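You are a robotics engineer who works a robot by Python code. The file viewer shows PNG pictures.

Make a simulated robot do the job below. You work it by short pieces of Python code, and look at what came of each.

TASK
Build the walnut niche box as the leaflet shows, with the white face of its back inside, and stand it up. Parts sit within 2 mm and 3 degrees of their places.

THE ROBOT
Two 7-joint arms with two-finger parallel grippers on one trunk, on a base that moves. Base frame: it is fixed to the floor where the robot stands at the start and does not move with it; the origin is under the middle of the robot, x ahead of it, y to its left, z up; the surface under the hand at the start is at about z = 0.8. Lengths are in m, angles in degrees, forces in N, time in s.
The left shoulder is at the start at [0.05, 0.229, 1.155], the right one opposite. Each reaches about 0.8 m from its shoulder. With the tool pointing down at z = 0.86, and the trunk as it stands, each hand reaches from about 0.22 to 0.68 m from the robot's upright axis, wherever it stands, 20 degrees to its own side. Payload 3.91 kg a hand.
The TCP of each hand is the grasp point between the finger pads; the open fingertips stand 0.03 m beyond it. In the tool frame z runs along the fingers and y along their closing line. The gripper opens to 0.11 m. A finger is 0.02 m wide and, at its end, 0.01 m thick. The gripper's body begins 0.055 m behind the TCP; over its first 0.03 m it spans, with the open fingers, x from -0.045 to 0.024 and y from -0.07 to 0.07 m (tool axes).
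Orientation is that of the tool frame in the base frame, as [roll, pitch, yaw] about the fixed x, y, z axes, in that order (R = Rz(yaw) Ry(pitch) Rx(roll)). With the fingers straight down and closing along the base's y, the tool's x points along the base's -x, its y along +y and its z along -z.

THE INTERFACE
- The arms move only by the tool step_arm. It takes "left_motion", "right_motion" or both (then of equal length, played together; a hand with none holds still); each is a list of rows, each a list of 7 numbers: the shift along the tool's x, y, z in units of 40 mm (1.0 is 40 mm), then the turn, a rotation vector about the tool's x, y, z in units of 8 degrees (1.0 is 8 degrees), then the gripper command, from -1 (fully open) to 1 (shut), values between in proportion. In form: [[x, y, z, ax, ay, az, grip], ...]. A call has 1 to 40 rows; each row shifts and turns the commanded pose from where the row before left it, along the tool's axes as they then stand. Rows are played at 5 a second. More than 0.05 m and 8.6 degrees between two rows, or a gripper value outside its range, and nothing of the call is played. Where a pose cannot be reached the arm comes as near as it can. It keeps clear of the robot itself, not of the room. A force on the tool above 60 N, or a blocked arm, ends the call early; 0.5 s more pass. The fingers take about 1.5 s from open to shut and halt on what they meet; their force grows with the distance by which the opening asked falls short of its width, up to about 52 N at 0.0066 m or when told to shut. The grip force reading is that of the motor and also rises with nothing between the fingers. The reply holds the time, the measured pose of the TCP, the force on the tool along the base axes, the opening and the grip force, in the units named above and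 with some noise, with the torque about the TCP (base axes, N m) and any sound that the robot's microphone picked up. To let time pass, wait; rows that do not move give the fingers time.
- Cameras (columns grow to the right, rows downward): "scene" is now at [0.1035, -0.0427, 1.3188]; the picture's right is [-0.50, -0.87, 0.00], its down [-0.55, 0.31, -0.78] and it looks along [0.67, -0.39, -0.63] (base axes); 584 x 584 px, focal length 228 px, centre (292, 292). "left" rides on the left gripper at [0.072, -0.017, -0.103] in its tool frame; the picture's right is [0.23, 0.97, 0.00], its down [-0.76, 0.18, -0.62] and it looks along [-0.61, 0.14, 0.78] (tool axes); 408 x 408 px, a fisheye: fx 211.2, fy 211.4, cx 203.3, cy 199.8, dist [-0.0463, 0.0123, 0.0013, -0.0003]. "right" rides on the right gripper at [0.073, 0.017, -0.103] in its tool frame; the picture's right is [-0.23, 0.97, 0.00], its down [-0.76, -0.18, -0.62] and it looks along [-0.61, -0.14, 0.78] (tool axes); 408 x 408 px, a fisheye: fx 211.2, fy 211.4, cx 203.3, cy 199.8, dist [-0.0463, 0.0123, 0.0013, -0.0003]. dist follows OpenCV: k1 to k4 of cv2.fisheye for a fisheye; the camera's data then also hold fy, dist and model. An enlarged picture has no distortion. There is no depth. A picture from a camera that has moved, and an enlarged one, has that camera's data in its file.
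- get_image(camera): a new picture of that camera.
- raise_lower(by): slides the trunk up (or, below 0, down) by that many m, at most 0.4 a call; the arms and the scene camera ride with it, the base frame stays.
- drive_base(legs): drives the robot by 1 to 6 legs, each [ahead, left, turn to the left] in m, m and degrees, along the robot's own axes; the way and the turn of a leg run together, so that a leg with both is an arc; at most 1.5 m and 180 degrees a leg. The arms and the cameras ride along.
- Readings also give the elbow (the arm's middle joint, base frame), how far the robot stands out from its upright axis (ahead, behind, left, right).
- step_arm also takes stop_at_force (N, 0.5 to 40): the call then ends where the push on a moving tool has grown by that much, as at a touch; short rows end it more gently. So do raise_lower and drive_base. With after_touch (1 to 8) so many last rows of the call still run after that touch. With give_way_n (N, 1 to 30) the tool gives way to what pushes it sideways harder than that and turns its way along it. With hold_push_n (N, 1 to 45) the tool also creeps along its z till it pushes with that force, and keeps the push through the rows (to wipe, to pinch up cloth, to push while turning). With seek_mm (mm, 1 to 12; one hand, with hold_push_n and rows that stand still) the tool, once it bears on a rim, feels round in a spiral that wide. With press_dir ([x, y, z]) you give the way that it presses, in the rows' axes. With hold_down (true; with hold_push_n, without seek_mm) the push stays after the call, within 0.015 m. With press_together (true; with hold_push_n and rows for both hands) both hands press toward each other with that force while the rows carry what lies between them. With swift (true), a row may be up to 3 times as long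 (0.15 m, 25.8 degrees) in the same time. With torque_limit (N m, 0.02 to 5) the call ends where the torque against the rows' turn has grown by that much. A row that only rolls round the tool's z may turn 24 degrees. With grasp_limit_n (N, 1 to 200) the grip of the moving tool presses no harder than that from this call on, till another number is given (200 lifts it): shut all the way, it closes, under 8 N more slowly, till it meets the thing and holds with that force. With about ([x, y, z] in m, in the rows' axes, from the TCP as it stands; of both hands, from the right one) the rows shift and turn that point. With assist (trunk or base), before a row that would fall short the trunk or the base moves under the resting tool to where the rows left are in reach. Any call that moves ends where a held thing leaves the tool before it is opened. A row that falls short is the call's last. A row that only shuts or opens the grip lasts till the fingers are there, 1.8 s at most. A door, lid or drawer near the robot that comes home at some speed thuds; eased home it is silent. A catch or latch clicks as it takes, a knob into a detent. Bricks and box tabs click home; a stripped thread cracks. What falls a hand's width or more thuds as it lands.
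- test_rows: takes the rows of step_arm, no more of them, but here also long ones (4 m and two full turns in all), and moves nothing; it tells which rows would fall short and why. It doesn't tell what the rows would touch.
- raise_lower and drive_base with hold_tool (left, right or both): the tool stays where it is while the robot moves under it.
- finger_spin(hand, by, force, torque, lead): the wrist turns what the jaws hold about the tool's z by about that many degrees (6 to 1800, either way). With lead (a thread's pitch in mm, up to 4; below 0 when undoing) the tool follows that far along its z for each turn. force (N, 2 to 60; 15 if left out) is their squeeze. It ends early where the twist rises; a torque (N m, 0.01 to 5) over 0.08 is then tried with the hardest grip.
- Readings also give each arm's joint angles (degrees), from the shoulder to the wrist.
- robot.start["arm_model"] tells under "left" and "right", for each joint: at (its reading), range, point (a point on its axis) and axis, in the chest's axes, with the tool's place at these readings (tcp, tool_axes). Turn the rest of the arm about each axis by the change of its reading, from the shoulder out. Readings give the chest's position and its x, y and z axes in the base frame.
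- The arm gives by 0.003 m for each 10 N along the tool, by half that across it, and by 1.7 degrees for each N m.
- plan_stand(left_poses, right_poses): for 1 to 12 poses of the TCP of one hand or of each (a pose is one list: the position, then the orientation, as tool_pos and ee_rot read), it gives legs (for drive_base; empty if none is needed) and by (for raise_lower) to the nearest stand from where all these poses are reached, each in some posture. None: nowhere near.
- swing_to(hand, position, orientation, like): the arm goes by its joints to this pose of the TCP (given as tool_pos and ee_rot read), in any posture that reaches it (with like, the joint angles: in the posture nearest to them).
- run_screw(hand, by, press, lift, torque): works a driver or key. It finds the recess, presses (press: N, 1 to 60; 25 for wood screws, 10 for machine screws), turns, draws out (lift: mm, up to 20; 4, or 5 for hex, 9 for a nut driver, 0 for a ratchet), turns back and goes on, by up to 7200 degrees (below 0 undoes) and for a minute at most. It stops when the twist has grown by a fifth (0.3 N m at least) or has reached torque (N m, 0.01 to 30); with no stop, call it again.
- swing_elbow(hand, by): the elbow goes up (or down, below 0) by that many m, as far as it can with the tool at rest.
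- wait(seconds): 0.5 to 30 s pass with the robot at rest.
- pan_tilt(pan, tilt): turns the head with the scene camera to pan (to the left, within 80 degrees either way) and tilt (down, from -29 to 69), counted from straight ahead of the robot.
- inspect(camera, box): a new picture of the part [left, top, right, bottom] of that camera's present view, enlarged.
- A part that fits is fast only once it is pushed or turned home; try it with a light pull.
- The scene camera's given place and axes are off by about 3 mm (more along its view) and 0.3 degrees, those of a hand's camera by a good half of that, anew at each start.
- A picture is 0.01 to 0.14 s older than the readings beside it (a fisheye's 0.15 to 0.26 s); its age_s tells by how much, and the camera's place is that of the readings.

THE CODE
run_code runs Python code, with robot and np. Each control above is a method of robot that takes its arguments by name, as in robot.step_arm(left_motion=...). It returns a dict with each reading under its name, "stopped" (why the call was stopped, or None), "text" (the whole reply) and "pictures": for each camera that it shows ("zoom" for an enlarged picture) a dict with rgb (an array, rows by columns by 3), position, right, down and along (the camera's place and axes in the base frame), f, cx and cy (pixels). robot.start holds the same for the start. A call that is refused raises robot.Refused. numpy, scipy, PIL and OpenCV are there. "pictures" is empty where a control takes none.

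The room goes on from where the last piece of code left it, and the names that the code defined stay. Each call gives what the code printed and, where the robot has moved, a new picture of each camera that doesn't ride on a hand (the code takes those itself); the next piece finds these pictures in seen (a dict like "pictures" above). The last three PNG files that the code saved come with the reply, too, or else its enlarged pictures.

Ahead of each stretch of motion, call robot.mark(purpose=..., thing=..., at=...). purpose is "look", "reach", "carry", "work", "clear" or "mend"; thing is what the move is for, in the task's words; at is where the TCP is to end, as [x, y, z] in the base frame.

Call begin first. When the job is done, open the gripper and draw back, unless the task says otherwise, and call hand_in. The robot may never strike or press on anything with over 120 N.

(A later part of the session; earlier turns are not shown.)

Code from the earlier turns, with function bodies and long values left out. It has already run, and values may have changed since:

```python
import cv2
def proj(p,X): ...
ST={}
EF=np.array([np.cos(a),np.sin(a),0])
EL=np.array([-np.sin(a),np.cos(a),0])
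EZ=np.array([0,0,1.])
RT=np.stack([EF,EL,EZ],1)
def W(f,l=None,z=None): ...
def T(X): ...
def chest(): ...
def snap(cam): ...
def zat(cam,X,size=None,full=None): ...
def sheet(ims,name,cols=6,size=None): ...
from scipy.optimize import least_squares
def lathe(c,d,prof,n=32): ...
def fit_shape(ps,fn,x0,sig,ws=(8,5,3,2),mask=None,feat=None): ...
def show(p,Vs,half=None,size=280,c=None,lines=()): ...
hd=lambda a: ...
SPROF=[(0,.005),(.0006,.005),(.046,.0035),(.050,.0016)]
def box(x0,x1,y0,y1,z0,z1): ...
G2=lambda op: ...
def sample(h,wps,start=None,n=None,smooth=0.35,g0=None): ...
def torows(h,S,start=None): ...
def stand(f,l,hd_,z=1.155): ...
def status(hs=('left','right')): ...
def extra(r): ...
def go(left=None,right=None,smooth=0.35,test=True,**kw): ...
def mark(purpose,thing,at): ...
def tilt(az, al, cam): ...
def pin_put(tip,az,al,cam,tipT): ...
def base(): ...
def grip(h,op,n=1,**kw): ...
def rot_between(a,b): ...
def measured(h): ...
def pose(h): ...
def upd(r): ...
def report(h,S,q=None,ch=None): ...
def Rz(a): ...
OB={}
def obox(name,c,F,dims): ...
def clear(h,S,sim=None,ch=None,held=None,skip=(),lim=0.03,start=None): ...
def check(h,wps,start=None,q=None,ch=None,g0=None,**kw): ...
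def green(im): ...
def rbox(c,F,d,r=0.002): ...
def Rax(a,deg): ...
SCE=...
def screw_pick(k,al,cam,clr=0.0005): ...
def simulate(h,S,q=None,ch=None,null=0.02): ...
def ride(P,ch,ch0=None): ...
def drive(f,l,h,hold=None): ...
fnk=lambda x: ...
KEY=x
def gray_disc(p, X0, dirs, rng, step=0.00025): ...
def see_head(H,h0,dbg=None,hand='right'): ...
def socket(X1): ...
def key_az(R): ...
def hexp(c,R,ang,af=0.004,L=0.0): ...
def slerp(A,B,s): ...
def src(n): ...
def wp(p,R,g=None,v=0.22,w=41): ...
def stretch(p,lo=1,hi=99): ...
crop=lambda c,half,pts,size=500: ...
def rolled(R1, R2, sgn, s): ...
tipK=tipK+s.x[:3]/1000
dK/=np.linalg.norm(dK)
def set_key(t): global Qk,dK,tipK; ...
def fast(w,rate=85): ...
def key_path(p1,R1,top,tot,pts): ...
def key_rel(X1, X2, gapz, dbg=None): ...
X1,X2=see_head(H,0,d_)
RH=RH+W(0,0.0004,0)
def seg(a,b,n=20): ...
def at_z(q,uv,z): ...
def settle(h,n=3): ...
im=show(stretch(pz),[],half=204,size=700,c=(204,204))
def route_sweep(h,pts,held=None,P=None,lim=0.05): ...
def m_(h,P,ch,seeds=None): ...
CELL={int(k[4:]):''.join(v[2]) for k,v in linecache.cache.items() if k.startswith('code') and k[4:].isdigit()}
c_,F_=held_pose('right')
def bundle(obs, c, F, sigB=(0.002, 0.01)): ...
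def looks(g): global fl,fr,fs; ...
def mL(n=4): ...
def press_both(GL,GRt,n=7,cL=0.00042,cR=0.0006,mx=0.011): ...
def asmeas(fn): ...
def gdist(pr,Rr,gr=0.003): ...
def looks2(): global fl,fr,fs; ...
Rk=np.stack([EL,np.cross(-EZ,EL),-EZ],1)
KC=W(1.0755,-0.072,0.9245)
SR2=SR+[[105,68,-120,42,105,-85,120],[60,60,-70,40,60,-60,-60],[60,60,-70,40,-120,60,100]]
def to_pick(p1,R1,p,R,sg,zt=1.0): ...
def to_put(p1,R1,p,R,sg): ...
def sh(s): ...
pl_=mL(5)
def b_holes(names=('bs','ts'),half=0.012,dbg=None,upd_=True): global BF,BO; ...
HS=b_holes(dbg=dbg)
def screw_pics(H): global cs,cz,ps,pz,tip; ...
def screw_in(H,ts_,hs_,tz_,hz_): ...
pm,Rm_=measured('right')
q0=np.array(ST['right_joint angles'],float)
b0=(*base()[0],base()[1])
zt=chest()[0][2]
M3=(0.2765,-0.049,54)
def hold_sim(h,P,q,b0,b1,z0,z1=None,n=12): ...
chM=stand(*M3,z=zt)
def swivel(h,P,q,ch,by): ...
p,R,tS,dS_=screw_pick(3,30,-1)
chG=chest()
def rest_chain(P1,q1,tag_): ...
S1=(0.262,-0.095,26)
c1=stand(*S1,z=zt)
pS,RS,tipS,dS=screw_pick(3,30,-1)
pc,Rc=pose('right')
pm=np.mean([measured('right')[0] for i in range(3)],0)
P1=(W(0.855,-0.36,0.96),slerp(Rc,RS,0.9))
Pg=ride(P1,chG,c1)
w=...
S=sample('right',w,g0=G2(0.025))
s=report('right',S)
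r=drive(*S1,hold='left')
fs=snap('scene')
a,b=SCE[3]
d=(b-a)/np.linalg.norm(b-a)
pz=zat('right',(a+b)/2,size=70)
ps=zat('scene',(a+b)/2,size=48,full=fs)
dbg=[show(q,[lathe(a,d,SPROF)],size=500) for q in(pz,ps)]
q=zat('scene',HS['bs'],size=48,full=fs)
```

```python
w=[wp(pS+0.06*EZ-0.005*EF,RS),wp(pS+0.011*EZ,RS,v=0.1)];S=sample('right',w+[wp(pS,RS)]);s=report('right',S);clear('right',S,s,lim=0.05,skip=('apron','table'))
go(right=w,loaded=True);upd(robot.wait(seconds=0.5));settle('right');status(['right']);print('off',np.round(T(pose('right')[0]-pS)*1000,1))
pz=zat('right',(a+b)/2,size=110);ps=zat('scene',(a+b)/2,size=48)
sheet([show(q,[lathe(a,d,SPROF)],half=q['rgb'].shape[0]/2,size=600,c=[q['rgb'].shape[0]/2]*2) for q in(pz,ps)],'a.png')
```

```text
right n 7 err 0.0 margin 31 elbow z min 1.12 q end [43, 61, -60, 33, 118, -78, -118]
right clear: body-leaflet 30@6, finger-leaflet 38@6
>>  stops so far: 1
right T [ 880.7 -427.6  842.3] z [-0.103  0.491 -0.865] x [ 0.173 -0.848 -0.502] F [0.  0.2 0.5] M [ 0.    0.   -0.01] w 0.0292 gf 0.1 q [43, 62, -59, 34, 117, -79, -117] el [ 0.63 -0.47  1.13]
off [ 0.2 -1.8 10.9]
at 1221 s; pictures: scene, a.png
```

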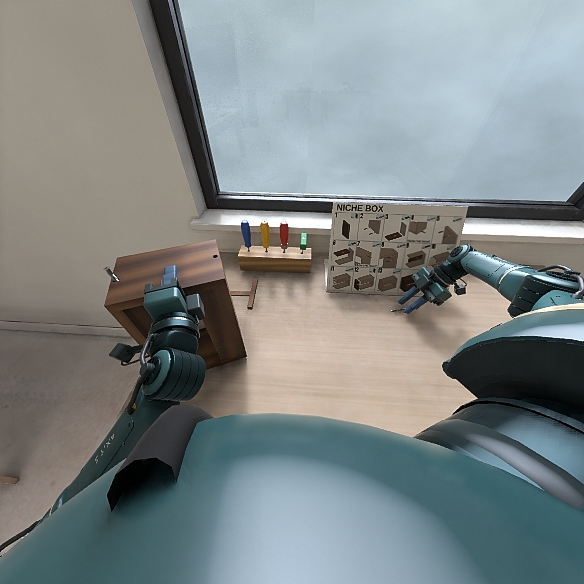

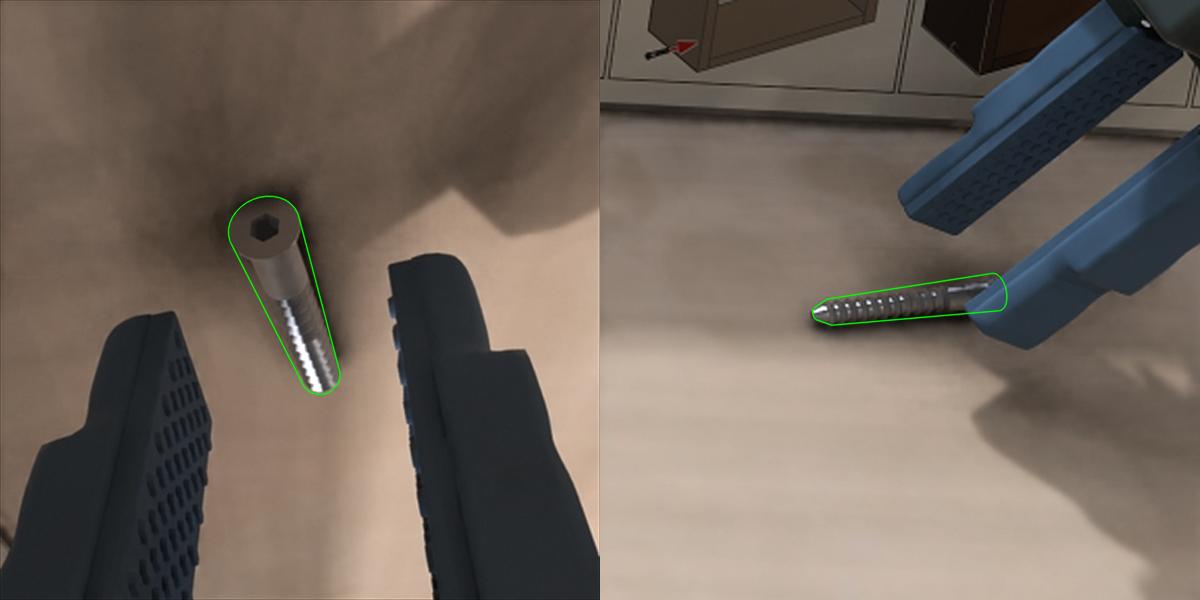

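```python
go(right=[wp(pS,RS,v=0.04)],smooth=0.2);print(np.round(T(ST['right_force']),1));grip('right',None,grasp_limit_n=200);status(['right'])
assert 0.004<ST['right_grip_width']<0.0095
p1,R1=pose('right');tipS=R1.T@(a+0.05*d-p1);tipS[1]=0;dS=R1.T@d;dS[1]=0;dS/=np.linalg.norm(dS)
dbg=[];H=HS['ts']=b_holes(('ts',),dbg=dbg)['ts'];sheet(dbg,'b.png')
R2=tilt(118,60,1);R2=rot_between(R2@dS,-EZ)@R2;p2=H+0.011*EZ-R2@tipS
w=[wp(p1+0.05*EZ-0.01*EF,R1,v=0.15)]+fast([wp(X,rolled(R1,R2,1,t)) for X,t in((W(0.84,-0.30,0.99),0.3),(W(0.82,-0.10,1.14),0.72),(p2+0.035*EZ-0.04*hd(118),0.97))],80)+[wp(p2+0.015*EZ,R2,v=0.12),wp(p2,R2,v=0.06)]
VS=lathe(tipS-0.05*dS,dS,SPROF);s=check('right',w,held=[VS],lim=0.05,skip=('apron','table'));S=sample('right',w);print([round(gdist(p_,R_,0.004)*1000) for p_,R_,g in S[-6:]])
assert s['err']<0.001
mark('carry','screw',p2-0.032*EZ);go(right=w,swift=True,loaded=True);upd(robot.wait(seconds=0.8));settle('right');status();print('off',np.round(T(pose('right')[0]-p2)*1000,1));screw_pics(H)
```

```text
>>  stops so far: 1
[-1.1 -0.1  0.6]
>>  stops so far: 1
right T [ 880.1 -424.9  831.8] z [-0.096  0.485 -0.87 ] x [ 0.178 -0.851 -0.494] F [-0.3 -0.   0. ] M [0.01 0.04 0.  ] w 0.005 gf 52.7 q [42, 61, -59, 34, 118, -77, -118] el [ 0.63 -0.47  1.12]
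ts [-0.  -0.4] 0.24
right n 20 err 0.0 margin 30 elbow z min 1.13 q end [78, 38, -67, 85, 124, -65, 127]
right clear: held-xB 11@19, held-xtop 29@19, finger-xB 36@19, body-leaflet 37@0
[154, 135, 111, 93, 85, 83]
>>  stops so far: 1
left T [ 662.7  161.9 1090.1] z [0.909 0.416 0.002] x [-0.416  0.909 -0.001] F [-0.2 -0.3  1.5] M [-0.    0.46  0.14] w 0.018 gf 51.6 q [18, 15, -50, 123, -47, -65, -34] el [0.27 0.23 0.95]
right T [ 757.2   80.6 1161.6] z [-0.398  0.759 -0.515] x [-0.238  0.457  0.857] F [-0.2  0.2  0.4] M [ 0.01 -0.    0.01] w 0.005 gf 52.1 q [80, 38, -70, 84, 126, -63, 126] el [ 0.71 -0.33  1.2 ]
off [ 5.  -0.2  2.3]
at 1228 s; pictures: scene, b.png, a.png
```

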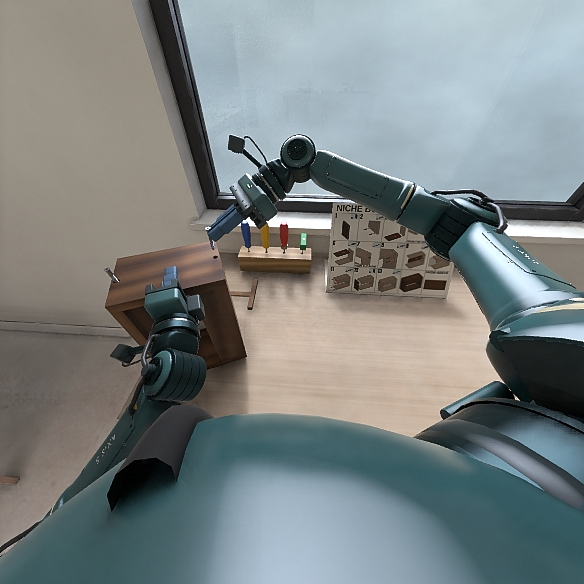

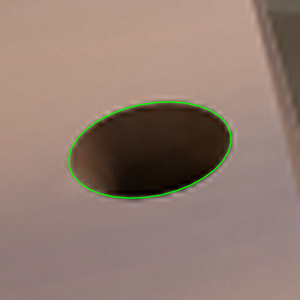

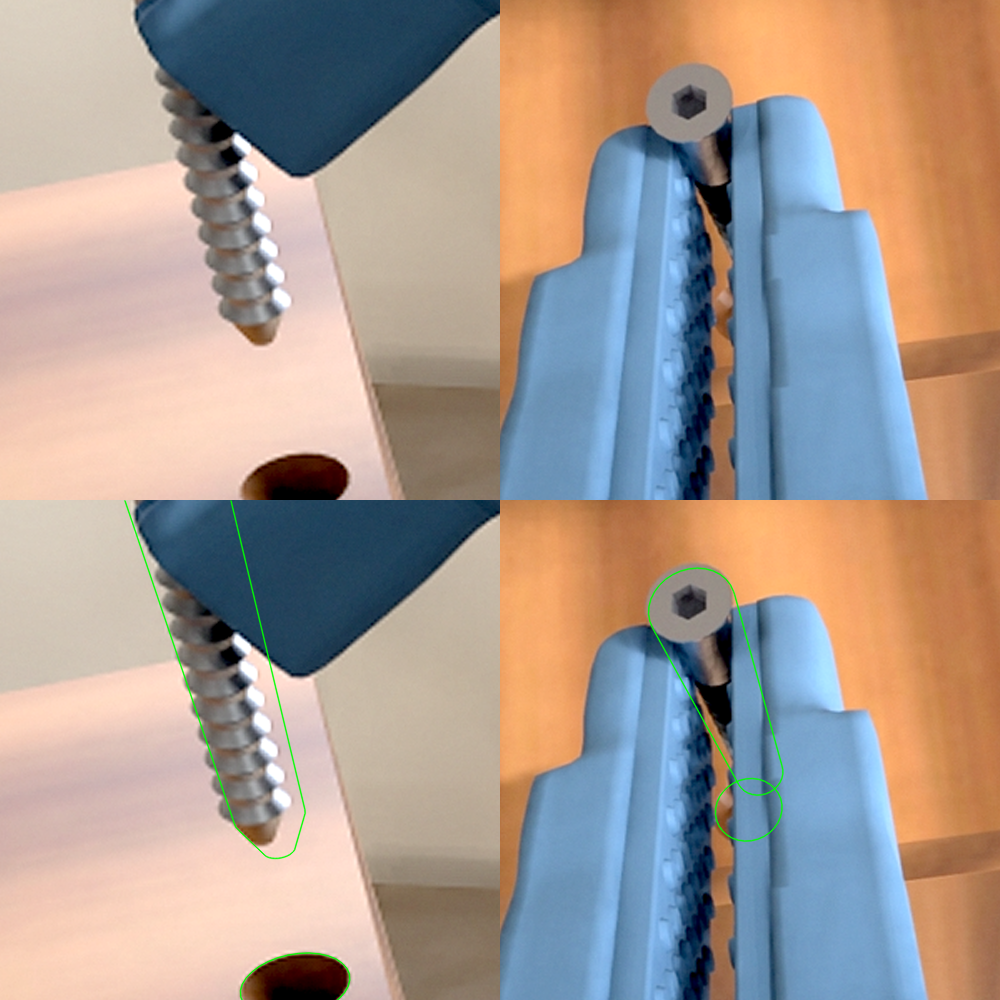

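```python
screw_in(H,(260,337),(296,486),(257,271),(247,309))
```

```text
residual mm [ 0.15  0.03  0.01 -0.17]
tip-H [ 4.2  1.1 15.5]
>>  stops so far: 1
[0.4 0.2 0.3]
>>  stops so far: 1 | stopped in row 5 (right hand): the force on the tool changed by as much as was asked; the commanded pose now lies on the row's line, as far along as the tool got
right T [ 750.4   78.6 1125.7] z [-0.394  0.763 -0.513] x [-0.238  0.454  0.858] F [0.3 1.5 0.4] M [ 0.04 -0.   -0.01] w 0.005 gf 52.6 q [77, 40, -72, 86, 126, -60, 123] el [ 0.71 -0.34  1.19]
[ -2.5  -1.  -20.5]
at 1231 s; pictures: scene, a.png
```

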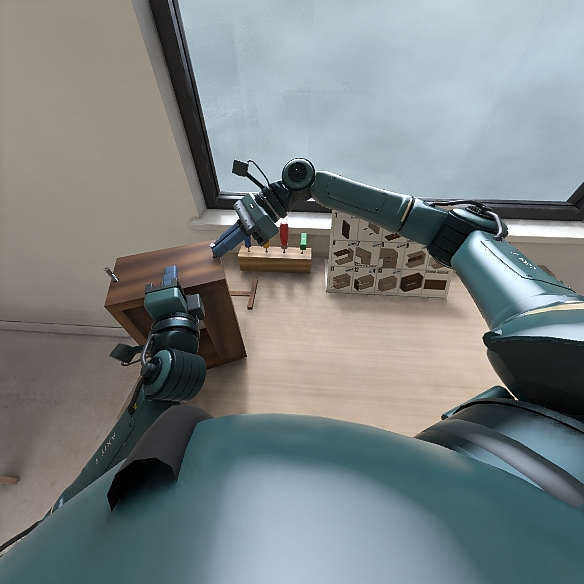

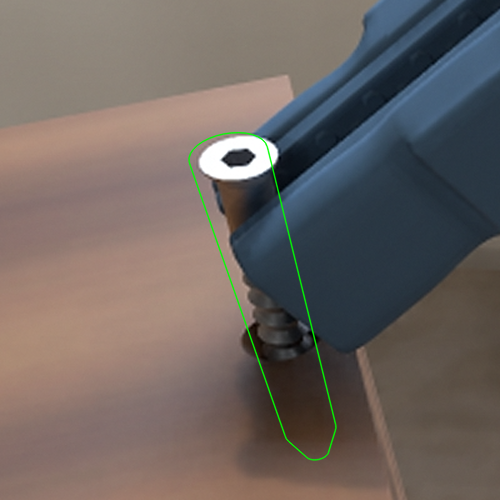

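```python
obox('s_ts',HS['ts']+0.015*EZ,RT,[.01,.01,.03]);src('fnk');print(KEY,tipK,np.round(T(RH),4))
ps=zat('scene',KC-0.02*EZ,size=48);x,e=fit_shape([ps],fnk,KEY,[.003,.003,.0003,4,.0001,.0001,.0001],ws=(12,6,3),feat=green);print(np.round(KEY,4),np.round(x,4),e)
sheet([show(ps,[fnk(x),lathe(RH,EZ,[(0,.005)])],half=240,size=600,c=(292,292))],'a.png')
pc,Rc=pose('right');b1=(*base()[0],base()[1]);zt=chest()[0][2];chM=stand(*M3,z=zt)
for X,t in((W(0.87,0.0,1.10),0.6),(W(0.92,-0.03,1.07),0.6),(W(0.90,0.02,1.06),0.7)):
    P2=(X,slerp(Rc,Rk,t));w=[wp(pc-0.06*Rc[:,2],Rc,v=0.12),wp(*P2,G2(0.06))];S=sample('right',w,g0=G2(0.025));s3=simulate('right',S,None,chest());q3,e,m=hold_sim('right',P2,s3['q'][-1],b1,M3,zt);clear('right',S,s3,lim=0.05)
    S4=sample('right',[wp(KC+W(-0.045,-0.012,0.11),Rk,G2(0.1)),wp(KC+0.06*EZ,Rk),wp(KC+0.004*EZ,Rk)],start=P2,g0=G2(0.06));s4=simulate('right',S4,q3,chM);print(np.round(T(X),2),sh(s3),'| held',np.round(q3).astype(int).tolist(),round(m),'| key',sh(s4));clear('right',S4,s4,chM,lim=0.05,skip=('key',))
for z in(zt,1.28):
    c2=stand(*M3,z=z);print(z,[m_('right',(HS[n]+dz*EZ,Rk),c2,SR2) for n in('bs','ts') for dz in(0.121,0.165)],m_('left',pose('left'),c2,[ST['left_joint angles']]))
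```

```text
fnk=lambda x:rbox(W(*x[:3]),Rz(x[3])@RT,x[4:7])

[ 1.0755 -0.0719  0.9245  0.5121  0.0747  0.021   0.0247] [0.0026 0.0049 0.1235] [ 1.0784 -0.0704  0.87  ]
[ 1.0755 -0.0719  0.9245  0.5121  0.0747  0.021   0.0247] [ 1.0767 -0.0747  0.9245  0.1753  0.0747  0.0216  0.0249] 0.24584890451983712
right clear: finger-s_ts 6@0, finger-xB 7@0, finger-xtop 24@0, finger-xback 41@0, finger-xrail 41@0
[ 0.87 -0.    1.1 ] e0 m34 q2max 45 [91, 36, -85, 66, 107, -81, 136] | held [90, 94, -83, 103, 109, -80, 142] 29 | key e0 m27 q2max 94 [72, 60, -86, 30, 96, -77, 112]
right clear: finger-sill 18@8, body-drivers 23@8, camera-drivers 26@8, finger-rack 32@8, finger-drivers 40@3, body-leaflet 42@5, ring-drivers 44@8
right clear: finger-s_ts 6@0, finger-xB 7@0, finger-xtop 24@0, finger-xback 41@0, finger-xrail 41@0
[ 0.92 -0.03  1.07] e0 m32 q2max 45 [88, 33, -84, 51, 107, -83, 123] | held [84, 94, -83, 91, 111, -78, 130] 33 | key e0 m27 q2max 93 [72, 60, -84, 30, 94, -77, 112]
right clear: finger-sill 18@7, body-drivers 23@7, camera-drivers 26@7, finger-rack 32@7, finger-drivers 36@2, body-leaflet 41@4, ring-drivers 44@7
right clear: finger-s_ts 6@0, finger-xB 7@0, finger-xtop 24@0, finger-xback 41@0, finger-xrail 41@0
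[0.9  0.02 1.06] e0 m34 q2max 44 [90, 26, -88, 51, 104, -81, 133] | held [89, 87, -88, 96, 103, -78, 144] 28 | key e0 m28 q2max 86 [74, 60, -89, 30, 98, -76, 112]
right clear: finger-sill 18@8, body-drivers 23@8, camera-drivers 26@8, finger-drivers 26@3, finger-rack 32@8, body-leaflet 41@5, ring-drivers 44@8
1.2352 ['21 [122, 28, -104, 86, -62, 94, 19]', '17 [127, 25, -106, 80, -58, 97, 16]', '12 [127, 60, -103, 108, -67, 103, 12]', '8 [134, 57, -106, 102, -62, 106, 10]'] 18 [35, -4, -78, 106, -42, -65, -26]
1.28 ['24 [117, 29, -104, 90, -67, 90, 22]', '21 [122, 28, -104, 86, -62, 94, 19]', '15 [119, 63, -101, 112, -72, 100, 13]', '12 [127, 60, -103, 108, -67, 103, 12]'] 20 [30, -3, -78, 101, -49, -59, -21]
at 1231 s; pictures: a.png
```

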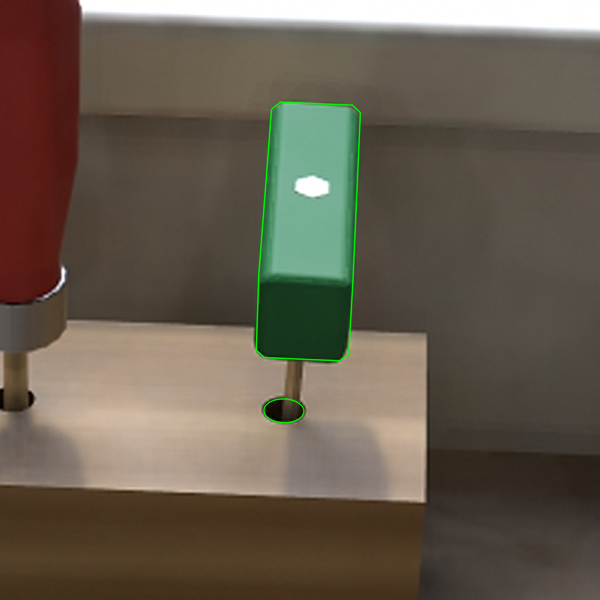

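```python
KEY2=x.copy();P2=(W(0.90,0.01,1.08),slerp(Rc,Rk,0.65));w=[wp(pc-0.06*Rc[:,2]+0.005*EZ,Rc,v=0.12),wp(*P2,G2(0.07))]
mark('clear','screw',w[0]['p']);grip('right',0.025)
mark('reach','hex key',KC);go(right=w,loaded=True);settle('right')
r=drive(*M3,hold='both');print(r['stopped']);settle('right');status();print('left moved',np.round(T(mL()-pl_)*1000,1))
```

```text
>>  stops so far: 1
>>  stops so far: 1
>>  stops so far: 1 | cut short: leg 1
base [ 0.2753 -0.0589] 51.0 out [0.511, 0.295, 0.295, 0.586]
None
left T [ 662.3  160.9 1090.8] z [0.909 0.416 0.001] x [-0.416  0.909  0.001] F [ 2.1 -2.1  1. ] M [-0.1   0.33 -0.39] w 0.018 gf 52.6 q [23, -5, -67, 108, -46, -57, -37] el [0.24 0.2  0.95]
right T [ 898.7   15.1 1078.5] z [-0.114  0.333 -0.936] x [-0.146  0.926  0.347] F [-0.6 -0.4 -0.8] M [-0.   -0.04 -0.01] w 0.0702 gf 0.1 q [89, 81, -85, 93, 105, -80, 142] el [ 0.76 -0.3   1.23]
left moved [-1.2 -1.4  0.2]
at 1239 s; pictures: scene
```

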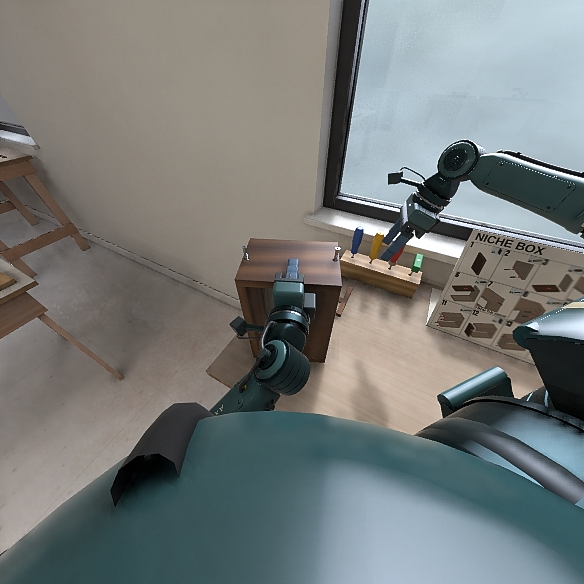

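```python
print(r['text'][:600]);ch=chest();print(np.round(T(ch[0]),4))
KG=W(*KEY2[:3]);ps=zat('scene',KC-0.02*EZ,size=48);pz=zat('right',KC-0.02*EZ,size=110)
def keyV(x):
    Rr=Rz(x[2])@Rax(EF,x[3])@Rax(EL,x[4]);c=W(x[0],x[1],0.9245);return c,Rr
x,e=fit_shape([ps],lambda x:rbox(keyV(x)[0],keyV(x)[1]@RT,KEY[4:7]),[KEY2[0],KEY2[1],0,2,0],[.002,.002,3,2,2],ws=(8,5,3),feat=green);print(np.round(x,4),e)
c,Rr=keyV(x);sh_=[seg(c,c-0.075*Rr@EZ)]
sheet([show(q,[rbox(c,Rr@RT,KEY[4:7]),lathe(RH,EZ,[(0,.005)])],half=q['rgb'].shape[0]*0.4,size=600,c=[q['rgb'].shape[0]/2]*2,lines=sh_) for q in(ps,pz)],'a.png')
Rk2=Rax(EF,2.3)@Rk;print(np.round(T(Rk2[:,2]),3));w=[wp(KG+W(-0.045,-0.012,0.11),Rk2,G2(0.1)),wp(KG-0.06*Rk2[:,2],Rk2,v=0.1),wp(KG-0.004*Rk2[:,2],Rk2),wp(KG-0.085*Rk2[:,2],Rk2)];s=check('right',w,lim=0.04,skip=('key',));print(s['q'][:,3].min());print(robot.test_rows(right_motion=torows('right',sample('right',w)))['text'])
```

```text
time_s: 1239.1
left_tool_pos: [0.6682, -0.1324, 1.0911]
left_ee_rot: [89.9, 0.0, 89.7]
left_force: [1.0, -2.8, 1.0]
left_wrist_torque: [0.05, 0.34, -0.39]
left_grip_width: 0.018
left_grip_force: 52.6
left_joint angles: [22.7, -4.8, -66.9, 108.4, -45.7, -56.7, -36.7]
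left_elbow: [0.3033, 0.0758, 0.9534]
right_tool_pos: [0.8221, -0.364, 1.0788]
right_ee_rot: [-176.5, -20.4, 74.1]
right_force: [-0.7, -0.1, -0.8]
right_wrist_torque: [-0.02, -0.04, -0.01]
right_grip_width: 0.0702
right_grip_force: 0.1
right_joint angles: [89.0, 81.4, -85.2, 92.8, 105.1, -79.7, 142.0]
right_elbow: [0.5663, -0.5947, 
[ 0.2782 -0.0596  1.2356]
[ 1.077  -0.0746  0.3026  1.861  -0.4195] 0.20973659842297537
[-0.     0.04  -0.999]
right n 13 err 0.0 margin 25 elbow z min 1.19 q end [84, 60, -88, 34, 93, -85, 115]
right clear: finger-sill 22@9, finger-drivers 30@3, body-drivers 31@9, body-leaflet 35@6
27.372066413083616
every row is in reach
at 1239 s; pictures: scene, a.png
```

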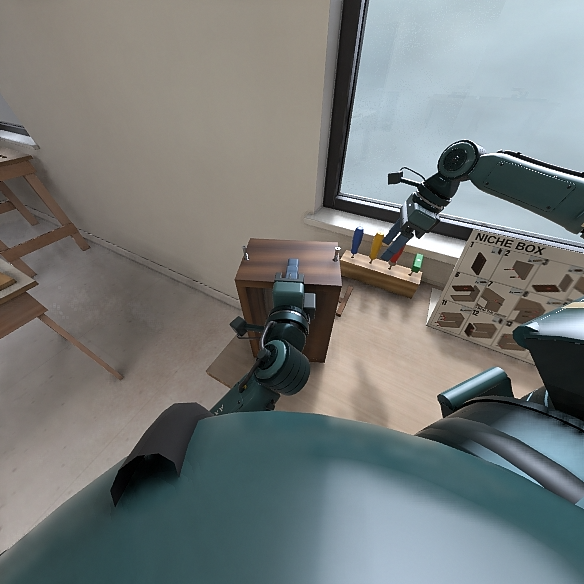

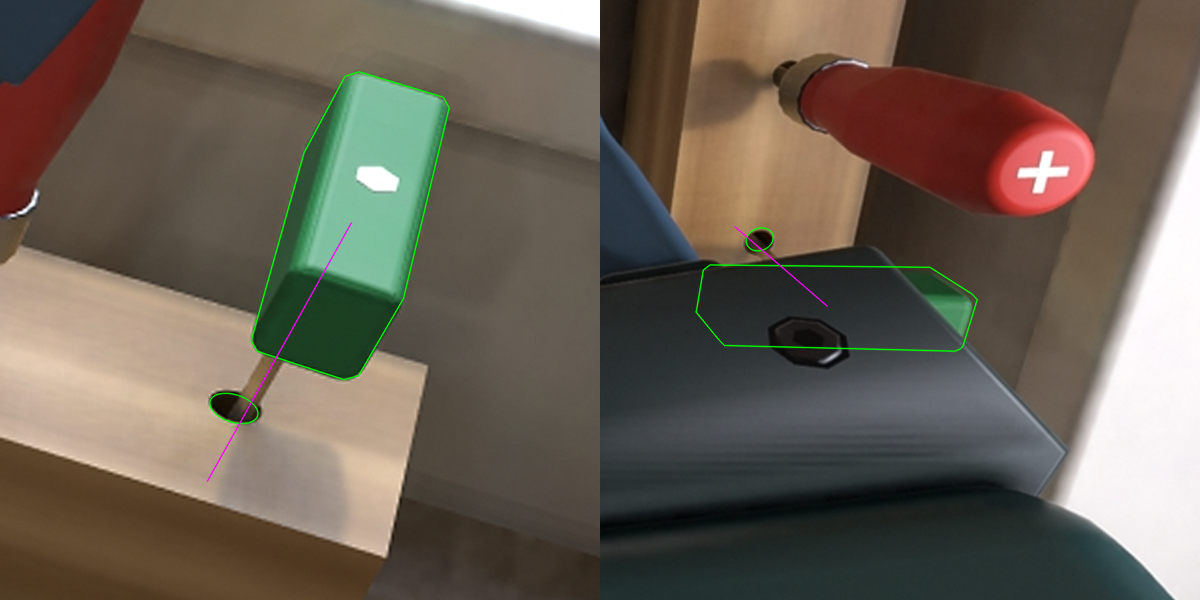

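```python
KX=x.copy();KG=W(KX[0],KX[1],0.9245);Rk2=Rz(KX[2])@Rax(EF,2.1)@Rk
w=[wp(KG+W(-0.045,-0.012,0.115),Rk2,G2(0.1)),wp(KG-0.055*Rk2[:,2],Rk2,v=0.1)]
mark('reach','hex key',KG);go(right=w,loaded=True);upd(robot.wait(seconds=0.6));settle('right');status(['right'])
pz=zat('right',KG,size=150);fk_=lambda y:rbox(W(y[0],y[1],0.9245),Rz(y[2])@Rax(EF,2.1)@RT,KEY[4:7])
x2,e=fit_shape([pz],fk_,KX[:3],[.003,.003,3],ws=(10,6,4,2),feat=green);print(np.round(x2,4),e)
sheet([show(pz,[fk_(x2)],half=pz['rgb'].shape[0]/2,size=600,c=[pz['rgb'].shape[0]/2]*2)],'a.png')
```

```text
>>  stops so far: 1
right T [1077.8  -75.7  978.9] z [-0.006  0.038 -0.999] x [-0.009  0.999  0.038] F [ 0.2 -0.  -0.3] M [-0.02  0.   -0.02] w 0.1 gf 0.1 q [82, 57, -90, 28, 96, -82, 112] el [ 0.8  -0.18  1.21]
[ 1.0766 -0.0747  0.3415] 0.7640293781004622
at 1242 s; pictures: scene, a.png
```

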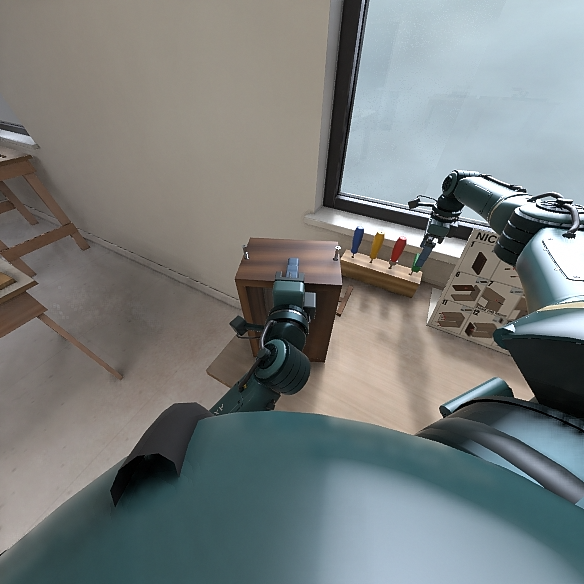

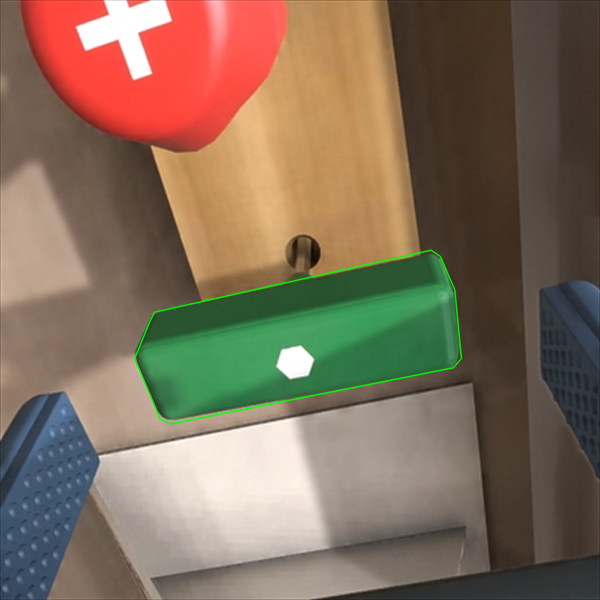

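```python
KG=W(x2[0],x2[1],0.9245);Rk2=Rz(x2[2])@Rax(EF,2.1)@Rk;pg=KG-0.004*Rk2[:,2]
go(right=[wp(pg,Rk2,v=0.08)]);print(np.round(T(ST['right_force']),1));grip('right',None,grasp_limit_n=200);status(['right'])
assert 0.07<ST['right_grip_width']<0.078
PKEY=pose('right');OB.pop('key',None);set_key([0,0,0.1228])
mark('carry','hex key',HS['ts']+0.16*EZ)
go(right=[wp(pg-0.085*Rk2[:,2],Rk2,v=0.08)]);upd(robot.wait(seconds=0.5));settle('right');status(['right'])
p1,R1=pose('right');tip=p1+R1@tipK;ps=zat('scene',tip+0.01*EZ,size=40);pz=zat('right',tip,size=50)
cs=proj(ps,tip)[0];cz=proj(pz,tip)[0]
sheet([show(stretch(q),Vs,half=hf,size=500,c=c) for Vs in([],[hexp(tip,R1,0,L=0.03)]) for q,hf,c in((ps,100,cs),(pz,70,cz))],'a.png',cols=2);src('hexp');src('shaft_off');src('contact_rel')
```

```text
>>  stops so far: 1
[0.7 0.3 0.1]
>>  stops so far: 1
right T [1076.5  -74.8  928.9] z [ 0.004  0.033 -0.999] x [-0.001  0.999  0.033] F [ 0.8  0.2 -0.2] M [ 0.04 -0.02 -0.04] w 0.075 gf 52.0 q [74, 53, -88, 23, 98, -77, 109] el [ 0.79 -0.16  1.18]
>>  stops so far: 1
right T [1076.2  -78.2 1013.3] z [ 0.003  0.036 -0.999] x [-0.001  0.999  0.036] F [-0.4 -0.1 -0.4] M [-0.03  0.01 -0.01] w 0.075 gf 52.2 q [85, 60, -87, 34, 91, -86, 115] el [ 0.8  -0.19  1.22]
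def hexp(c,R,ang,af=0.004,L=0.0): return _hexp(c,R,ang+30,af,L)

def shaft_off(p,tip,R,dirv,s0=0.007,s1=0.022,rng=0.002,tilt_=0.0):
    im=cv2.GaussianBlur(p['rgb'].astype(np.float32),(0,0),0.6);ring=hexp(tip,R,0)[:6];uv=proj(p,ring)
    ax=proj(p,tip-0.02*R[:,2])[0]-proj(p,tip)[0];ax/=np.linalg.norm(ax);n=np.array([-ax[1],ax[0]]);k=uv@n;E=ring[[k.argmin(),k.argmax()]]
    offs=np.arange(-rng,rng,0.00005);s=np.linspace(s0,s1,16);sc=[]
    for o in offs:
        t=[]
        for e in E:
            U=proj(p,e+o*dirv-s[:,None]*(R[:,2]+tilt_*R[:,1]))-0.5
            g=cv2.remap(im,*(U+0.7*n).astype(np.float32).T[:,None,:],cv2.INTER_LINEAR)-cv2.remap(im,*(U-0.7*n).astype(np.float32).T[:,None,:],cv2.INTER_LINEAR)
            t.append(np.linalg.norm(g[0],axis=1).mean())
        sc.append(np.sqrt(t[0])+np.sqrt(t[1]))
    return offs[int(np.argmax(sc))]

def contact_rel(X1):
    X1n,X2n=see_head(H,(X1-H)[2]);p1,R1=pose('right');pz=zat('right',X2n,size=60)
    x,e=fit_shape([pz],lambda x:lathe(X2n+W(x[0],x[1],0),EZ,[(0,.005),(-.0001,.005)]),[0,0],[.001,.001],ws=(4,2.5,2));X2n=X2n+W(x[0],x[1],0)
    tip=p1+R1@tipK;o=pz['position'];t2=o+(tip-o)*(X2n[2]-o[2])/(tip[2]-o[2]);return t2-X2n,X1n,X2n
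at 1247 s; pictures: scene, a.png
```

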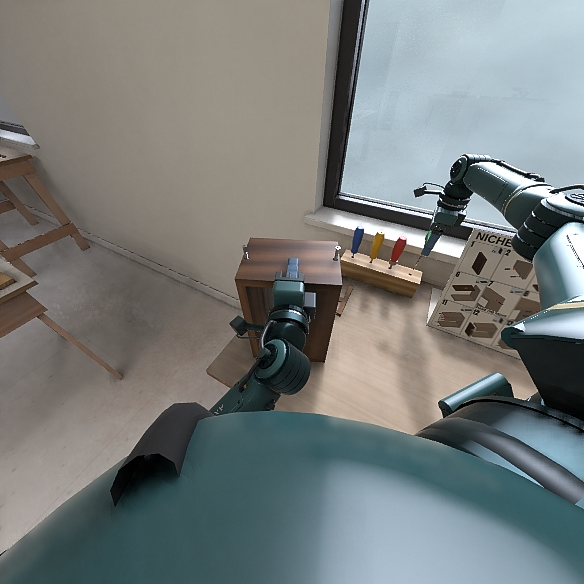

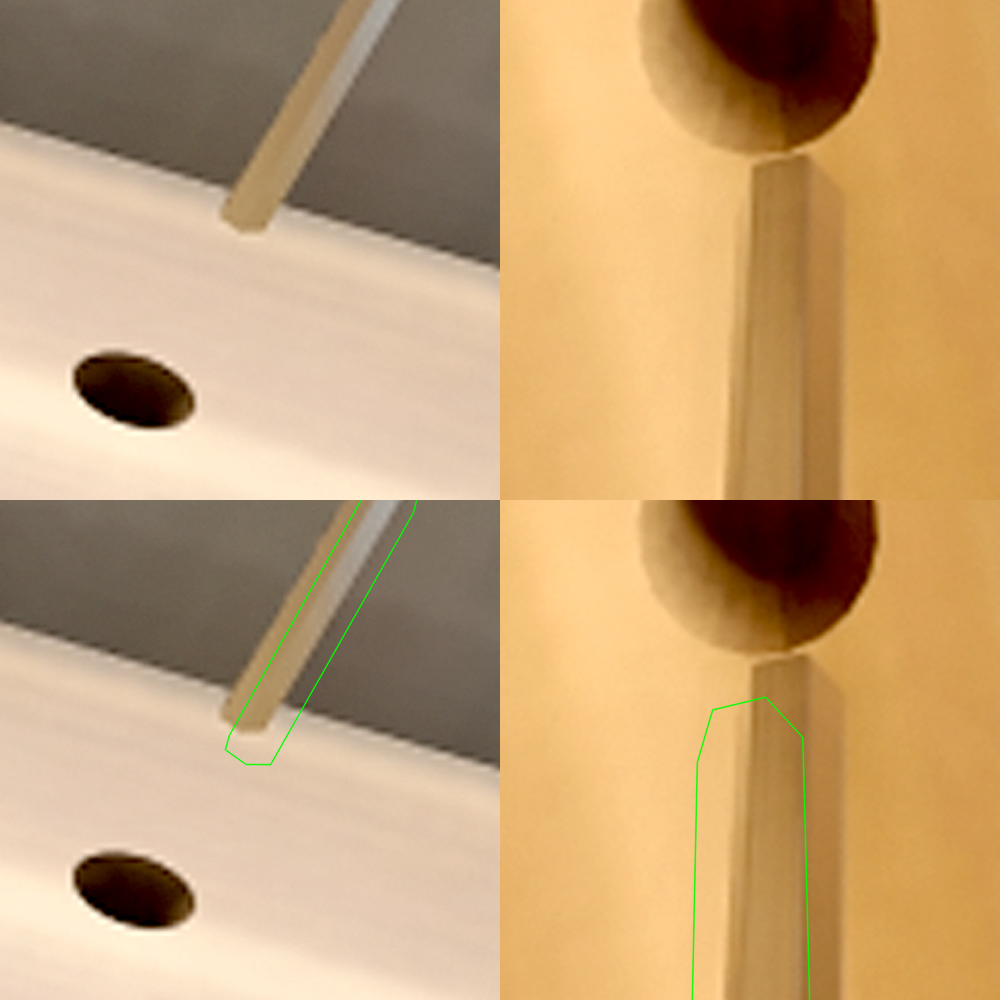

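```python
dS_=np.array([-5,-32])*200/500;dZ_=np.array([40,-44])*140/500;hs_=crop(cs,100,[(133.5,390)])[0];hz_=crop(cz,70,[(259,39)])[0];RH2=at_z(ps,hs_,0.87);print(np.round(T(RH2),4))
def res(x):
    t=tipK+x[:3]/1000;dh=x[3:]/1000;X=p1+R1@t
    return np.r_[(proj(ps,X+dh)[0]-cs-dS_)/0.7,(proj(pz,X)[0]-cz-dZ_)/0.7,(proj(pz,RH2-dh)[0]-hz_)/2.5,x[3:]/1.0,(t[2]-0.1228)/0.001]
s=least_squares(res,np.zeros(6));print(np.round(s.x,2),np.round(s.fun,1));set_key(tipK+s.x[:3]/1000);print(tipK,'lean',np.degrees(np.arccos(dK[2])));RH=RH2
KEYV=[box(-.0105,.0105,-.0375,.0375,-.008,.017),box(-.001,.005,-.001,.005,.017,tipK[2])]
dbg=[];fs=snap('scene')
for n in('bs','ts'):
    q=zat('scene',HS[n]+0.015*EZ,size=40,full=fs);dbg.append(show(q,[lathe(HS[n]+0.029*EZ,-EZ,SPROF),lathe(HS[n],EZ,[(0,.0055)])],size=500))
sheet(dbg,'a.png')
for n in('ts','bs'):
  top=HS[n]+0.029*EZ
  for tot in(250,280,310,340):
    w=key_path(p1,R1,top,tot,[((1.02,-0.08,1.075),0.08),((0.95,-0.03,1.17),0.33),((0.86,0.04,1.25),0.62),(T(top+0.165*EZ+0.035*EF),0.92)]);S=sample('right',w);s=simulate('right',S,None,chest());print(n,tot,sh(s),round(key_az(w[-1]['R'])))
```

```text
[ 1.079  -0.0705  0.87  ]
[ 1.48  2.1  -0.31  1.18 -0.74  0.36] [-0.4  0.   0.1  0.3  0.1 -1.1  1.2 -0.7  0.4 -0.3]
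[0.0015 0.0021 0.1225] lean 1.2483608199994367
ts 250 e0 m0 q2max 74 [125, 53, -96, 99, 115, -107, -60] -20
ts 280 e0 m1 q2max 74 [124, 53, -95, 99, 115, -107, -90] 10
ts 310 e0 m0 q2max 74 [124, 52, -95, 98, 116, -108, -120] 40
ts 340 e0 m1 q2max 73 [123, 52, -94, 98, 115, -109, -149] 70
bs 250 e0 m1 q2max 74 [119, 21, -95, 75, 115, -101, -53] -20
bs 280 e0 m1 q2max 74 [119, 21, -94, 75, 115, -102, -84] 10
bs 310 e0 m0 q2max 74 [118, 21, -94, 74, 115, -103, -114] 40
bs 340 e0 m1 q2max 73 [117, 21, -92, 74, 114, -104, -143] 70
at 1247 s; pictures: a.png
```

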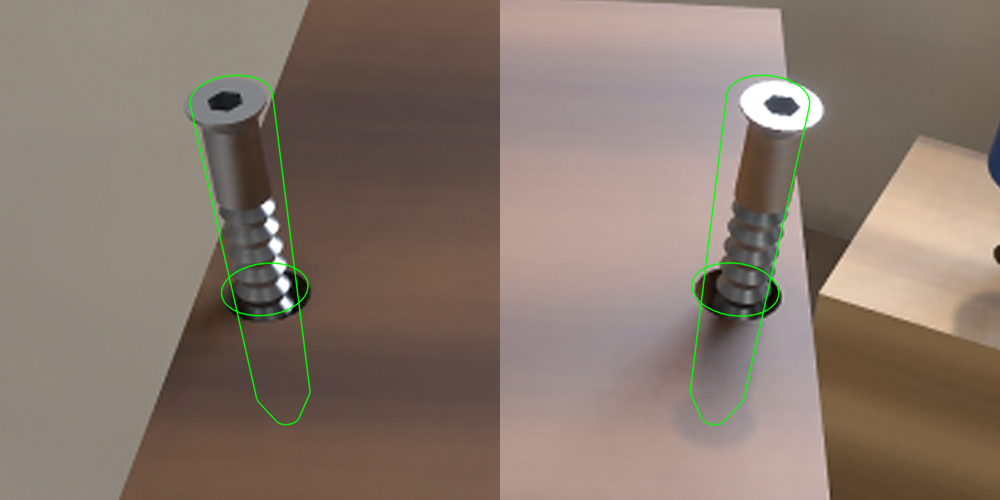

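```python
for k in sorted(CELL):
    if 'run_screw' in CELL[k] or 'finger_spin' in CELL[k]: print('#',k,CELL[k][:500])
top=HS['ts']+0.029*EZ+0.002*hd(-60)
def key_path(p1,R1,top,tot,pts,hov=0.009,arc=0.010):
    Re=Rz(tot)@rot_between(R1@dK,-EZ)@R1;pe=top+hov*EZ-Re@tipK
    return fast([wp(W(*X),Rz(tot*s)@slerp(R1,Rz(-tot)@Re,s),v=0.15) for X,s in pts]+[wp(pe+arc*EZ,Re,v=0.12),wp(pe,Re,v=0.05)])
for tot in(310,340):
    w=key_path(p1,R1,top,tot,[((1.02,-0.085,1.075),0.08),((0.95,-0.03,1.15),0.33),((0.87,0.05,1.215),0.62),(T(top+0.143*EZ+0.045*EF),0.92)]);S=sample('right',w);s=simulate('right',S,None,chest());print(tot,sh(s),np.round(s['q'][::2,5]).astype(int).tolist());clear('right',S,s,held=KEYV,lim=0.04);print(robot.test_rows(right_motion=torows('right',S))['text'])
```

```text
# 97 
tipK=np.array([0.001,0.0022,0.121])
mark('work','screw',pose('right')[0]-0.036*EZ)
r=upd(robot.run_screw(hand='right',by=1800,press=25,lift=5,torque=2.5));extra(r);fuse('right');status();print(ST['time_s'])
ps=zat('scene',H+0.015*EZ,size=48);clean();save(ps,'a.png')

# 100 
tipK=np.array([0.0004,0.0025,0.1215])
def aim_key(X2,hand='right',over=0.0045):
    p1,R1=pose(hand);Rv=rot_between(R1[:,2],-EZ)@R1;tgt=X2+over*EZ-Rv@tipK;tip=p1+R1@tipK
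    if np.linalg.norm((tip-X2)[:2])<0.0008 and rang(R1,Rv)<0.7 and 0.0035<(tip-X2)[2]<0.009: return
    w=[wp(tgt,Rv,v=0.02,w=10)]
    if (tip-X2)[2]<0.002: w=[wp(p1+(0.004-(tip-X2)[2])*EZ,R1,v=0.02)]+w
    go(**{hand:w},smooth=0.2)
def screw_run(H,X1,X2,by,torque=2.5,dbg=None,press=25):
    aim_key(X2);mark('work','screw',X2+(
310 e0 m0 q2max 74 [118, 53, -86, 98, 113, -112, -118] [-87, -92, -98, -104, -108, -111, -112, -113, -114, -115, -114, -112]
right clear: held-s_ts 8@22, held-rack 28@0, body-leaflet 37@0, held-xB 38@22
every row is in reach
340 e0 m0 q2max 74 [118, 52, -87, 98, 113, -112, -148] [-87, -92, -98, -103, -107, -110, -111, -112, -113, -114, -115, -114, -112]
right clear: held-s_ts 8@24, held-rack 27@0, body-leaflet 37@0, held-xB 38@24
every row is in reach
at 1247 s; pictures: scene
```

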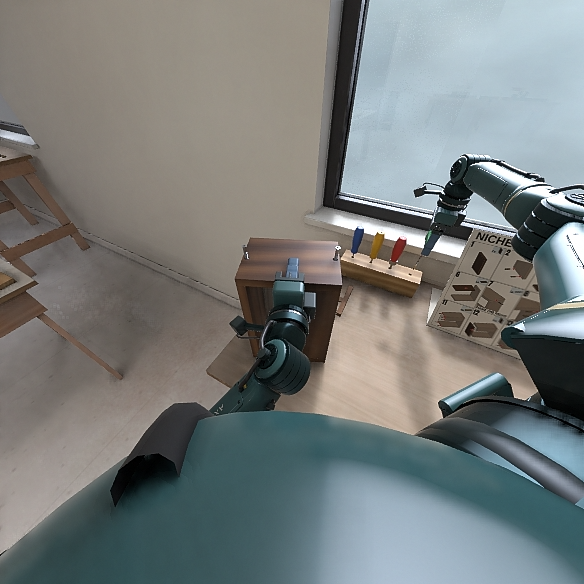

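```python
w=key_path(p1,R1,top,335,[((1.02,-0.085,1.075),0.08),((0.95,-0.03,1.15),0.33),((0.87,0.05,1.215),0.62),(T(top+0.143*EZ+0.045*EF),0.92)]);S=sample('right',w)
for by in(0.0,0.025,0.04,0.055):
    q_,z_=swivel('right',(p1,R1),ST['right_joint angles'],chest(),by) if by else (np.array(ST['right_joint angles']),0)
    s=simulate('right',S,q_,chest());print(by,np.round(q_).astype(int).tolist(),sh(s),s['q'][:,5].min().round(),np.round(T(s['elbow'][-1]),2))
```

```text
0.0 [85, 60, -87, 34, 91, -86, 115] e0 m0 q2max 74 [118, 52, -86, 98, 113, -112, -143] -115.0 [ 0.78 -0.17  1.33]
0.025 [97, 58, -118, 33, 113, -80, 113] e0 m4 q2max 73 [122, 52, -93, 98, 115, -109, -144] -111.0 [ 0.78 -0.18  1.34]
0.04 [103, 56, -138, 33, 128, -76, 111] e0 m5 q2max 72 [124, 52, -96, 98, 116, -108, -145] -110.0 [ 0.77 -0.18  1.35]
0.055 [104, 55, -141, 33, 130, -75, 110] e0 m5 q2max 72 [125, 52, -96, 98, 116, -108, -145] -110.0 [ 0.77 -0.18  1.35]
at 1247 s; pictures: none, as the robot has not moved
```

```python
w=key_path(p1,R1,top,335,[((1.02,-0.085,1.075),0.08),((0.95,-0.03,1.15),0.33),((0.87,0.05,1.215),0.62),(T(top+0.143*EZ+0.045*EF),0.92)],hov=0.012,arc=0.007)
mark('carry','hex key',w[-1]['p']);go(right=w,swift=True,loaded=True);status(['right'])
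if ST['right_joint angles'][5]<-107: r=upd(robot.swing_elbow(hand='right',by=0.04));extra(r)
else: upd(robot.wait(seconds=0.6))
settle('right');status();H=HS['ts']-0.0008*hd(22)
dbg=[];X1,X2=see_head(H,0.029,dbg);c_,a,im=socket(X1);print('socket',np.round(T(c_-X1)*1000,2),a);dbg.append(cv2.resize(im,(400,400)));sheet(dbg,'a.png')
```

```text
>>  stops so far: 1
right T [ 740.7  102.8 1263. ] z [-0.021 -0.004 -1.   ] x [ 0.422  0.907 -0.013] F [ 0.4  0.7 -1.1] M [-0.01  0.    0.02] w 0.075 gf 51.5 q [123, 53, -92, 99, 115, -110, -144] el [ 0.78 -0.18  1.34]
>>  stops so far: 1
left T [ 662.3  160.9 1090.8] z [0.909 0.416 0.001] x [-0.416  0.909  0.001] F [-0.1 -0.4 -5.5] M [ 0.1  -0.32  0.31] w 0.018 gf 51.9 q [23, -5, -67, 108, -46, -57, -37] el [0.25 0.19 0.96]
right T [ 741.1   98.3 1264.3] z [-0.022  0.002 -1.   ] x [ 0.418  0.908 -0.008] F [-0.1 -0.2 -0.5] M [0.01 0.   0.04] w 0.075 gf 51.5 q [137, 51, -112, 99, 122, -102, -149] el [ 0.76 -0.2   1.39]
Traceback (most recent call last):
  File "code440", line 6, in <module>
    dbg=[];X1,X2=see_head(H,0.029,dbg);c_,a,im=socket(X1);print('socket',np.round(T(c_-X1)*1000,2),a);dbg.append(cv2.resize(im,(400,400)));sheet(dbg,'a.png')
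                 ~~~~~~~~^^^^^^^^^^^^^
  File "code99", line 16, in see_head
    Xs,e=tri([(ps,*proj(ps,X1)[0]),(pz,*proj(pz,X2)[0])])
         ~~~^^^^^^^^^^^^^^^^^^^^^^^^^^^^^^^^^^^^^^^^^^^^^
  File "code288", line 3, in tri
    for p,uv in obs:
        ^^^^
ValueError: too many values to unpack (expected 2)
at 1253 s; pictures: scene, 3943_zoom.png, 3946_zoom.png
```

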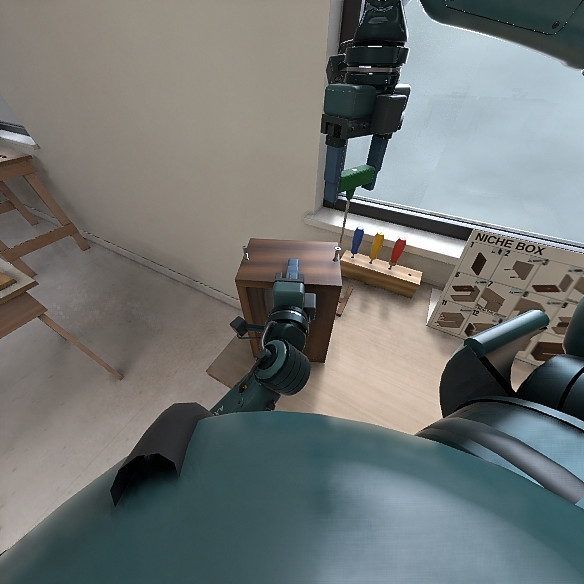

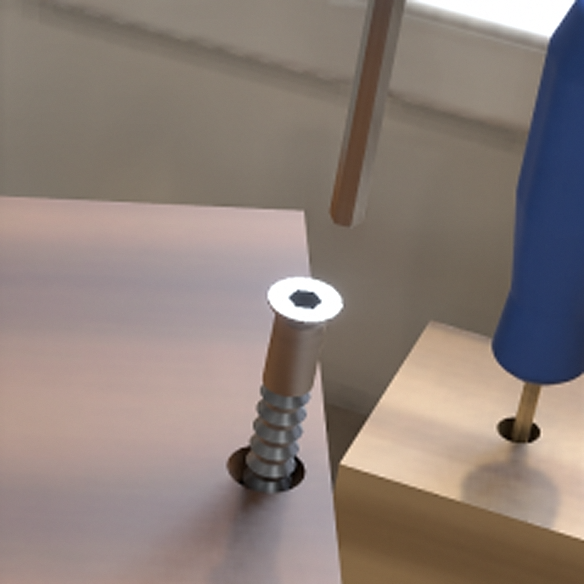

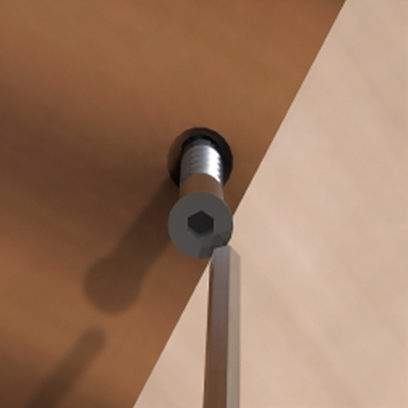

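```python
def see_head(H,h0,dbg=None,hand='right'):
    X0=H+h0*EZ;ps=zat('scene',X0,size=40);rt=ps['right']*[1,1,0];rt/=np.linalg.norm(rt)
    X1,s1=gray_disc(ps,X0,(rt,EZ),(0.004,0.005));pz=zat(hand,X1,size=44)
    X2,s2=gray_disc(pz,X1,(EF,EL),(0.006,0.006))
    p1,R1=pose(hand);tip=p1+R1@tipK
    if dbg is not None: dbg+=[show(q,[lathe(X,EZ,[(0,.005)])],half=q['rgb'].shape[0]*0.4,size=400,lines=[np.array([tip-R1[:,2]*0.015,tip])]) for q,X in((ps,X1),(pz,X2))]
    print('head height %.1f'%((X1-H)[2]*1000),'hand-head',np.round(T(X2-X1)*1000,1),'tip-head',np.round(T(tip-X2)*1000,1),'scores',round(s1),round(s2))
    return X1,X2
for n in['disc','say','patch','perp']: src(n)
dbg=[];X1,X2=see_head(H,0.029,dbg);c_,a,im=socket(X1);print('socket',np.round(T(c_-X1)*1000,2),a);dbg.append(cv2.resize(im,(400,400)));sheet(dbg,'a.png')
dbg=[];rel,X1,X2,oy=key_rel(X1,X2,0.013,dbg);sheet(dbg,'b.png')
```

```text
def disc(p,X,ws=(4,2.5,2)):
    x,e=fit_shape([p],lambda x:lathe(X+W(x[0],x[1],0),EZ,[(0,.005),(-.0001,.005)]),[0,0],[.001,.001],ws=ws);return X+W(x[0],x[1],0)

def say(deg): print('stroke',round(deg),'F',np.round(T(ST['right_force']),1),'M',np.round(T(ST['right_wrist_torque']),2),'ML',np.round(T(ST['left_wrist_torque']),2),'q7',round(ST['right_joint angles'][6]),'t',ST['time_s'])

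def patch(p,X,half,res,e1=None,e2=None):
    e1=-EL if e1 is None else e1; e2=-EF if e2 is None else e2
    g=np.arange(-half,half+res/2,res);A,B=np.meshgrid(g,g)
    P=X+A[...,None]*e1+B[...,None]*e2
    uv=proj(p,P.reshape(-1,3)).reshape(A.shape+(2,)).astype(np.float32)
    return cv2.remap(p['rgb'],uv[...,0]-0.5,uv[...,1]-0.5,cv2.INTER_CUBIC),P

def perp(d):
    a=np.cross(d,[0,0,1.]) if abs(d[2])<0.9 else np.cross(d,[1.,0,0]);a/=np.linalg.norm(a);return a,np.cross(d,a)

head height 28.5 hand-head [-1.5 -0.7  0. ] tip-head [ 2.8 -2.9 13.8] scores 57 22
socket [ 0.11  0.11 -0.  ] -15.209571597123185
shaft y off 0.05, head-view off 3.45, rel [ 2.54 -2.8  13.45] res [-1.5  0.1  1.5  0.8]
at 1253 s; pictures: a.png, b.png
```

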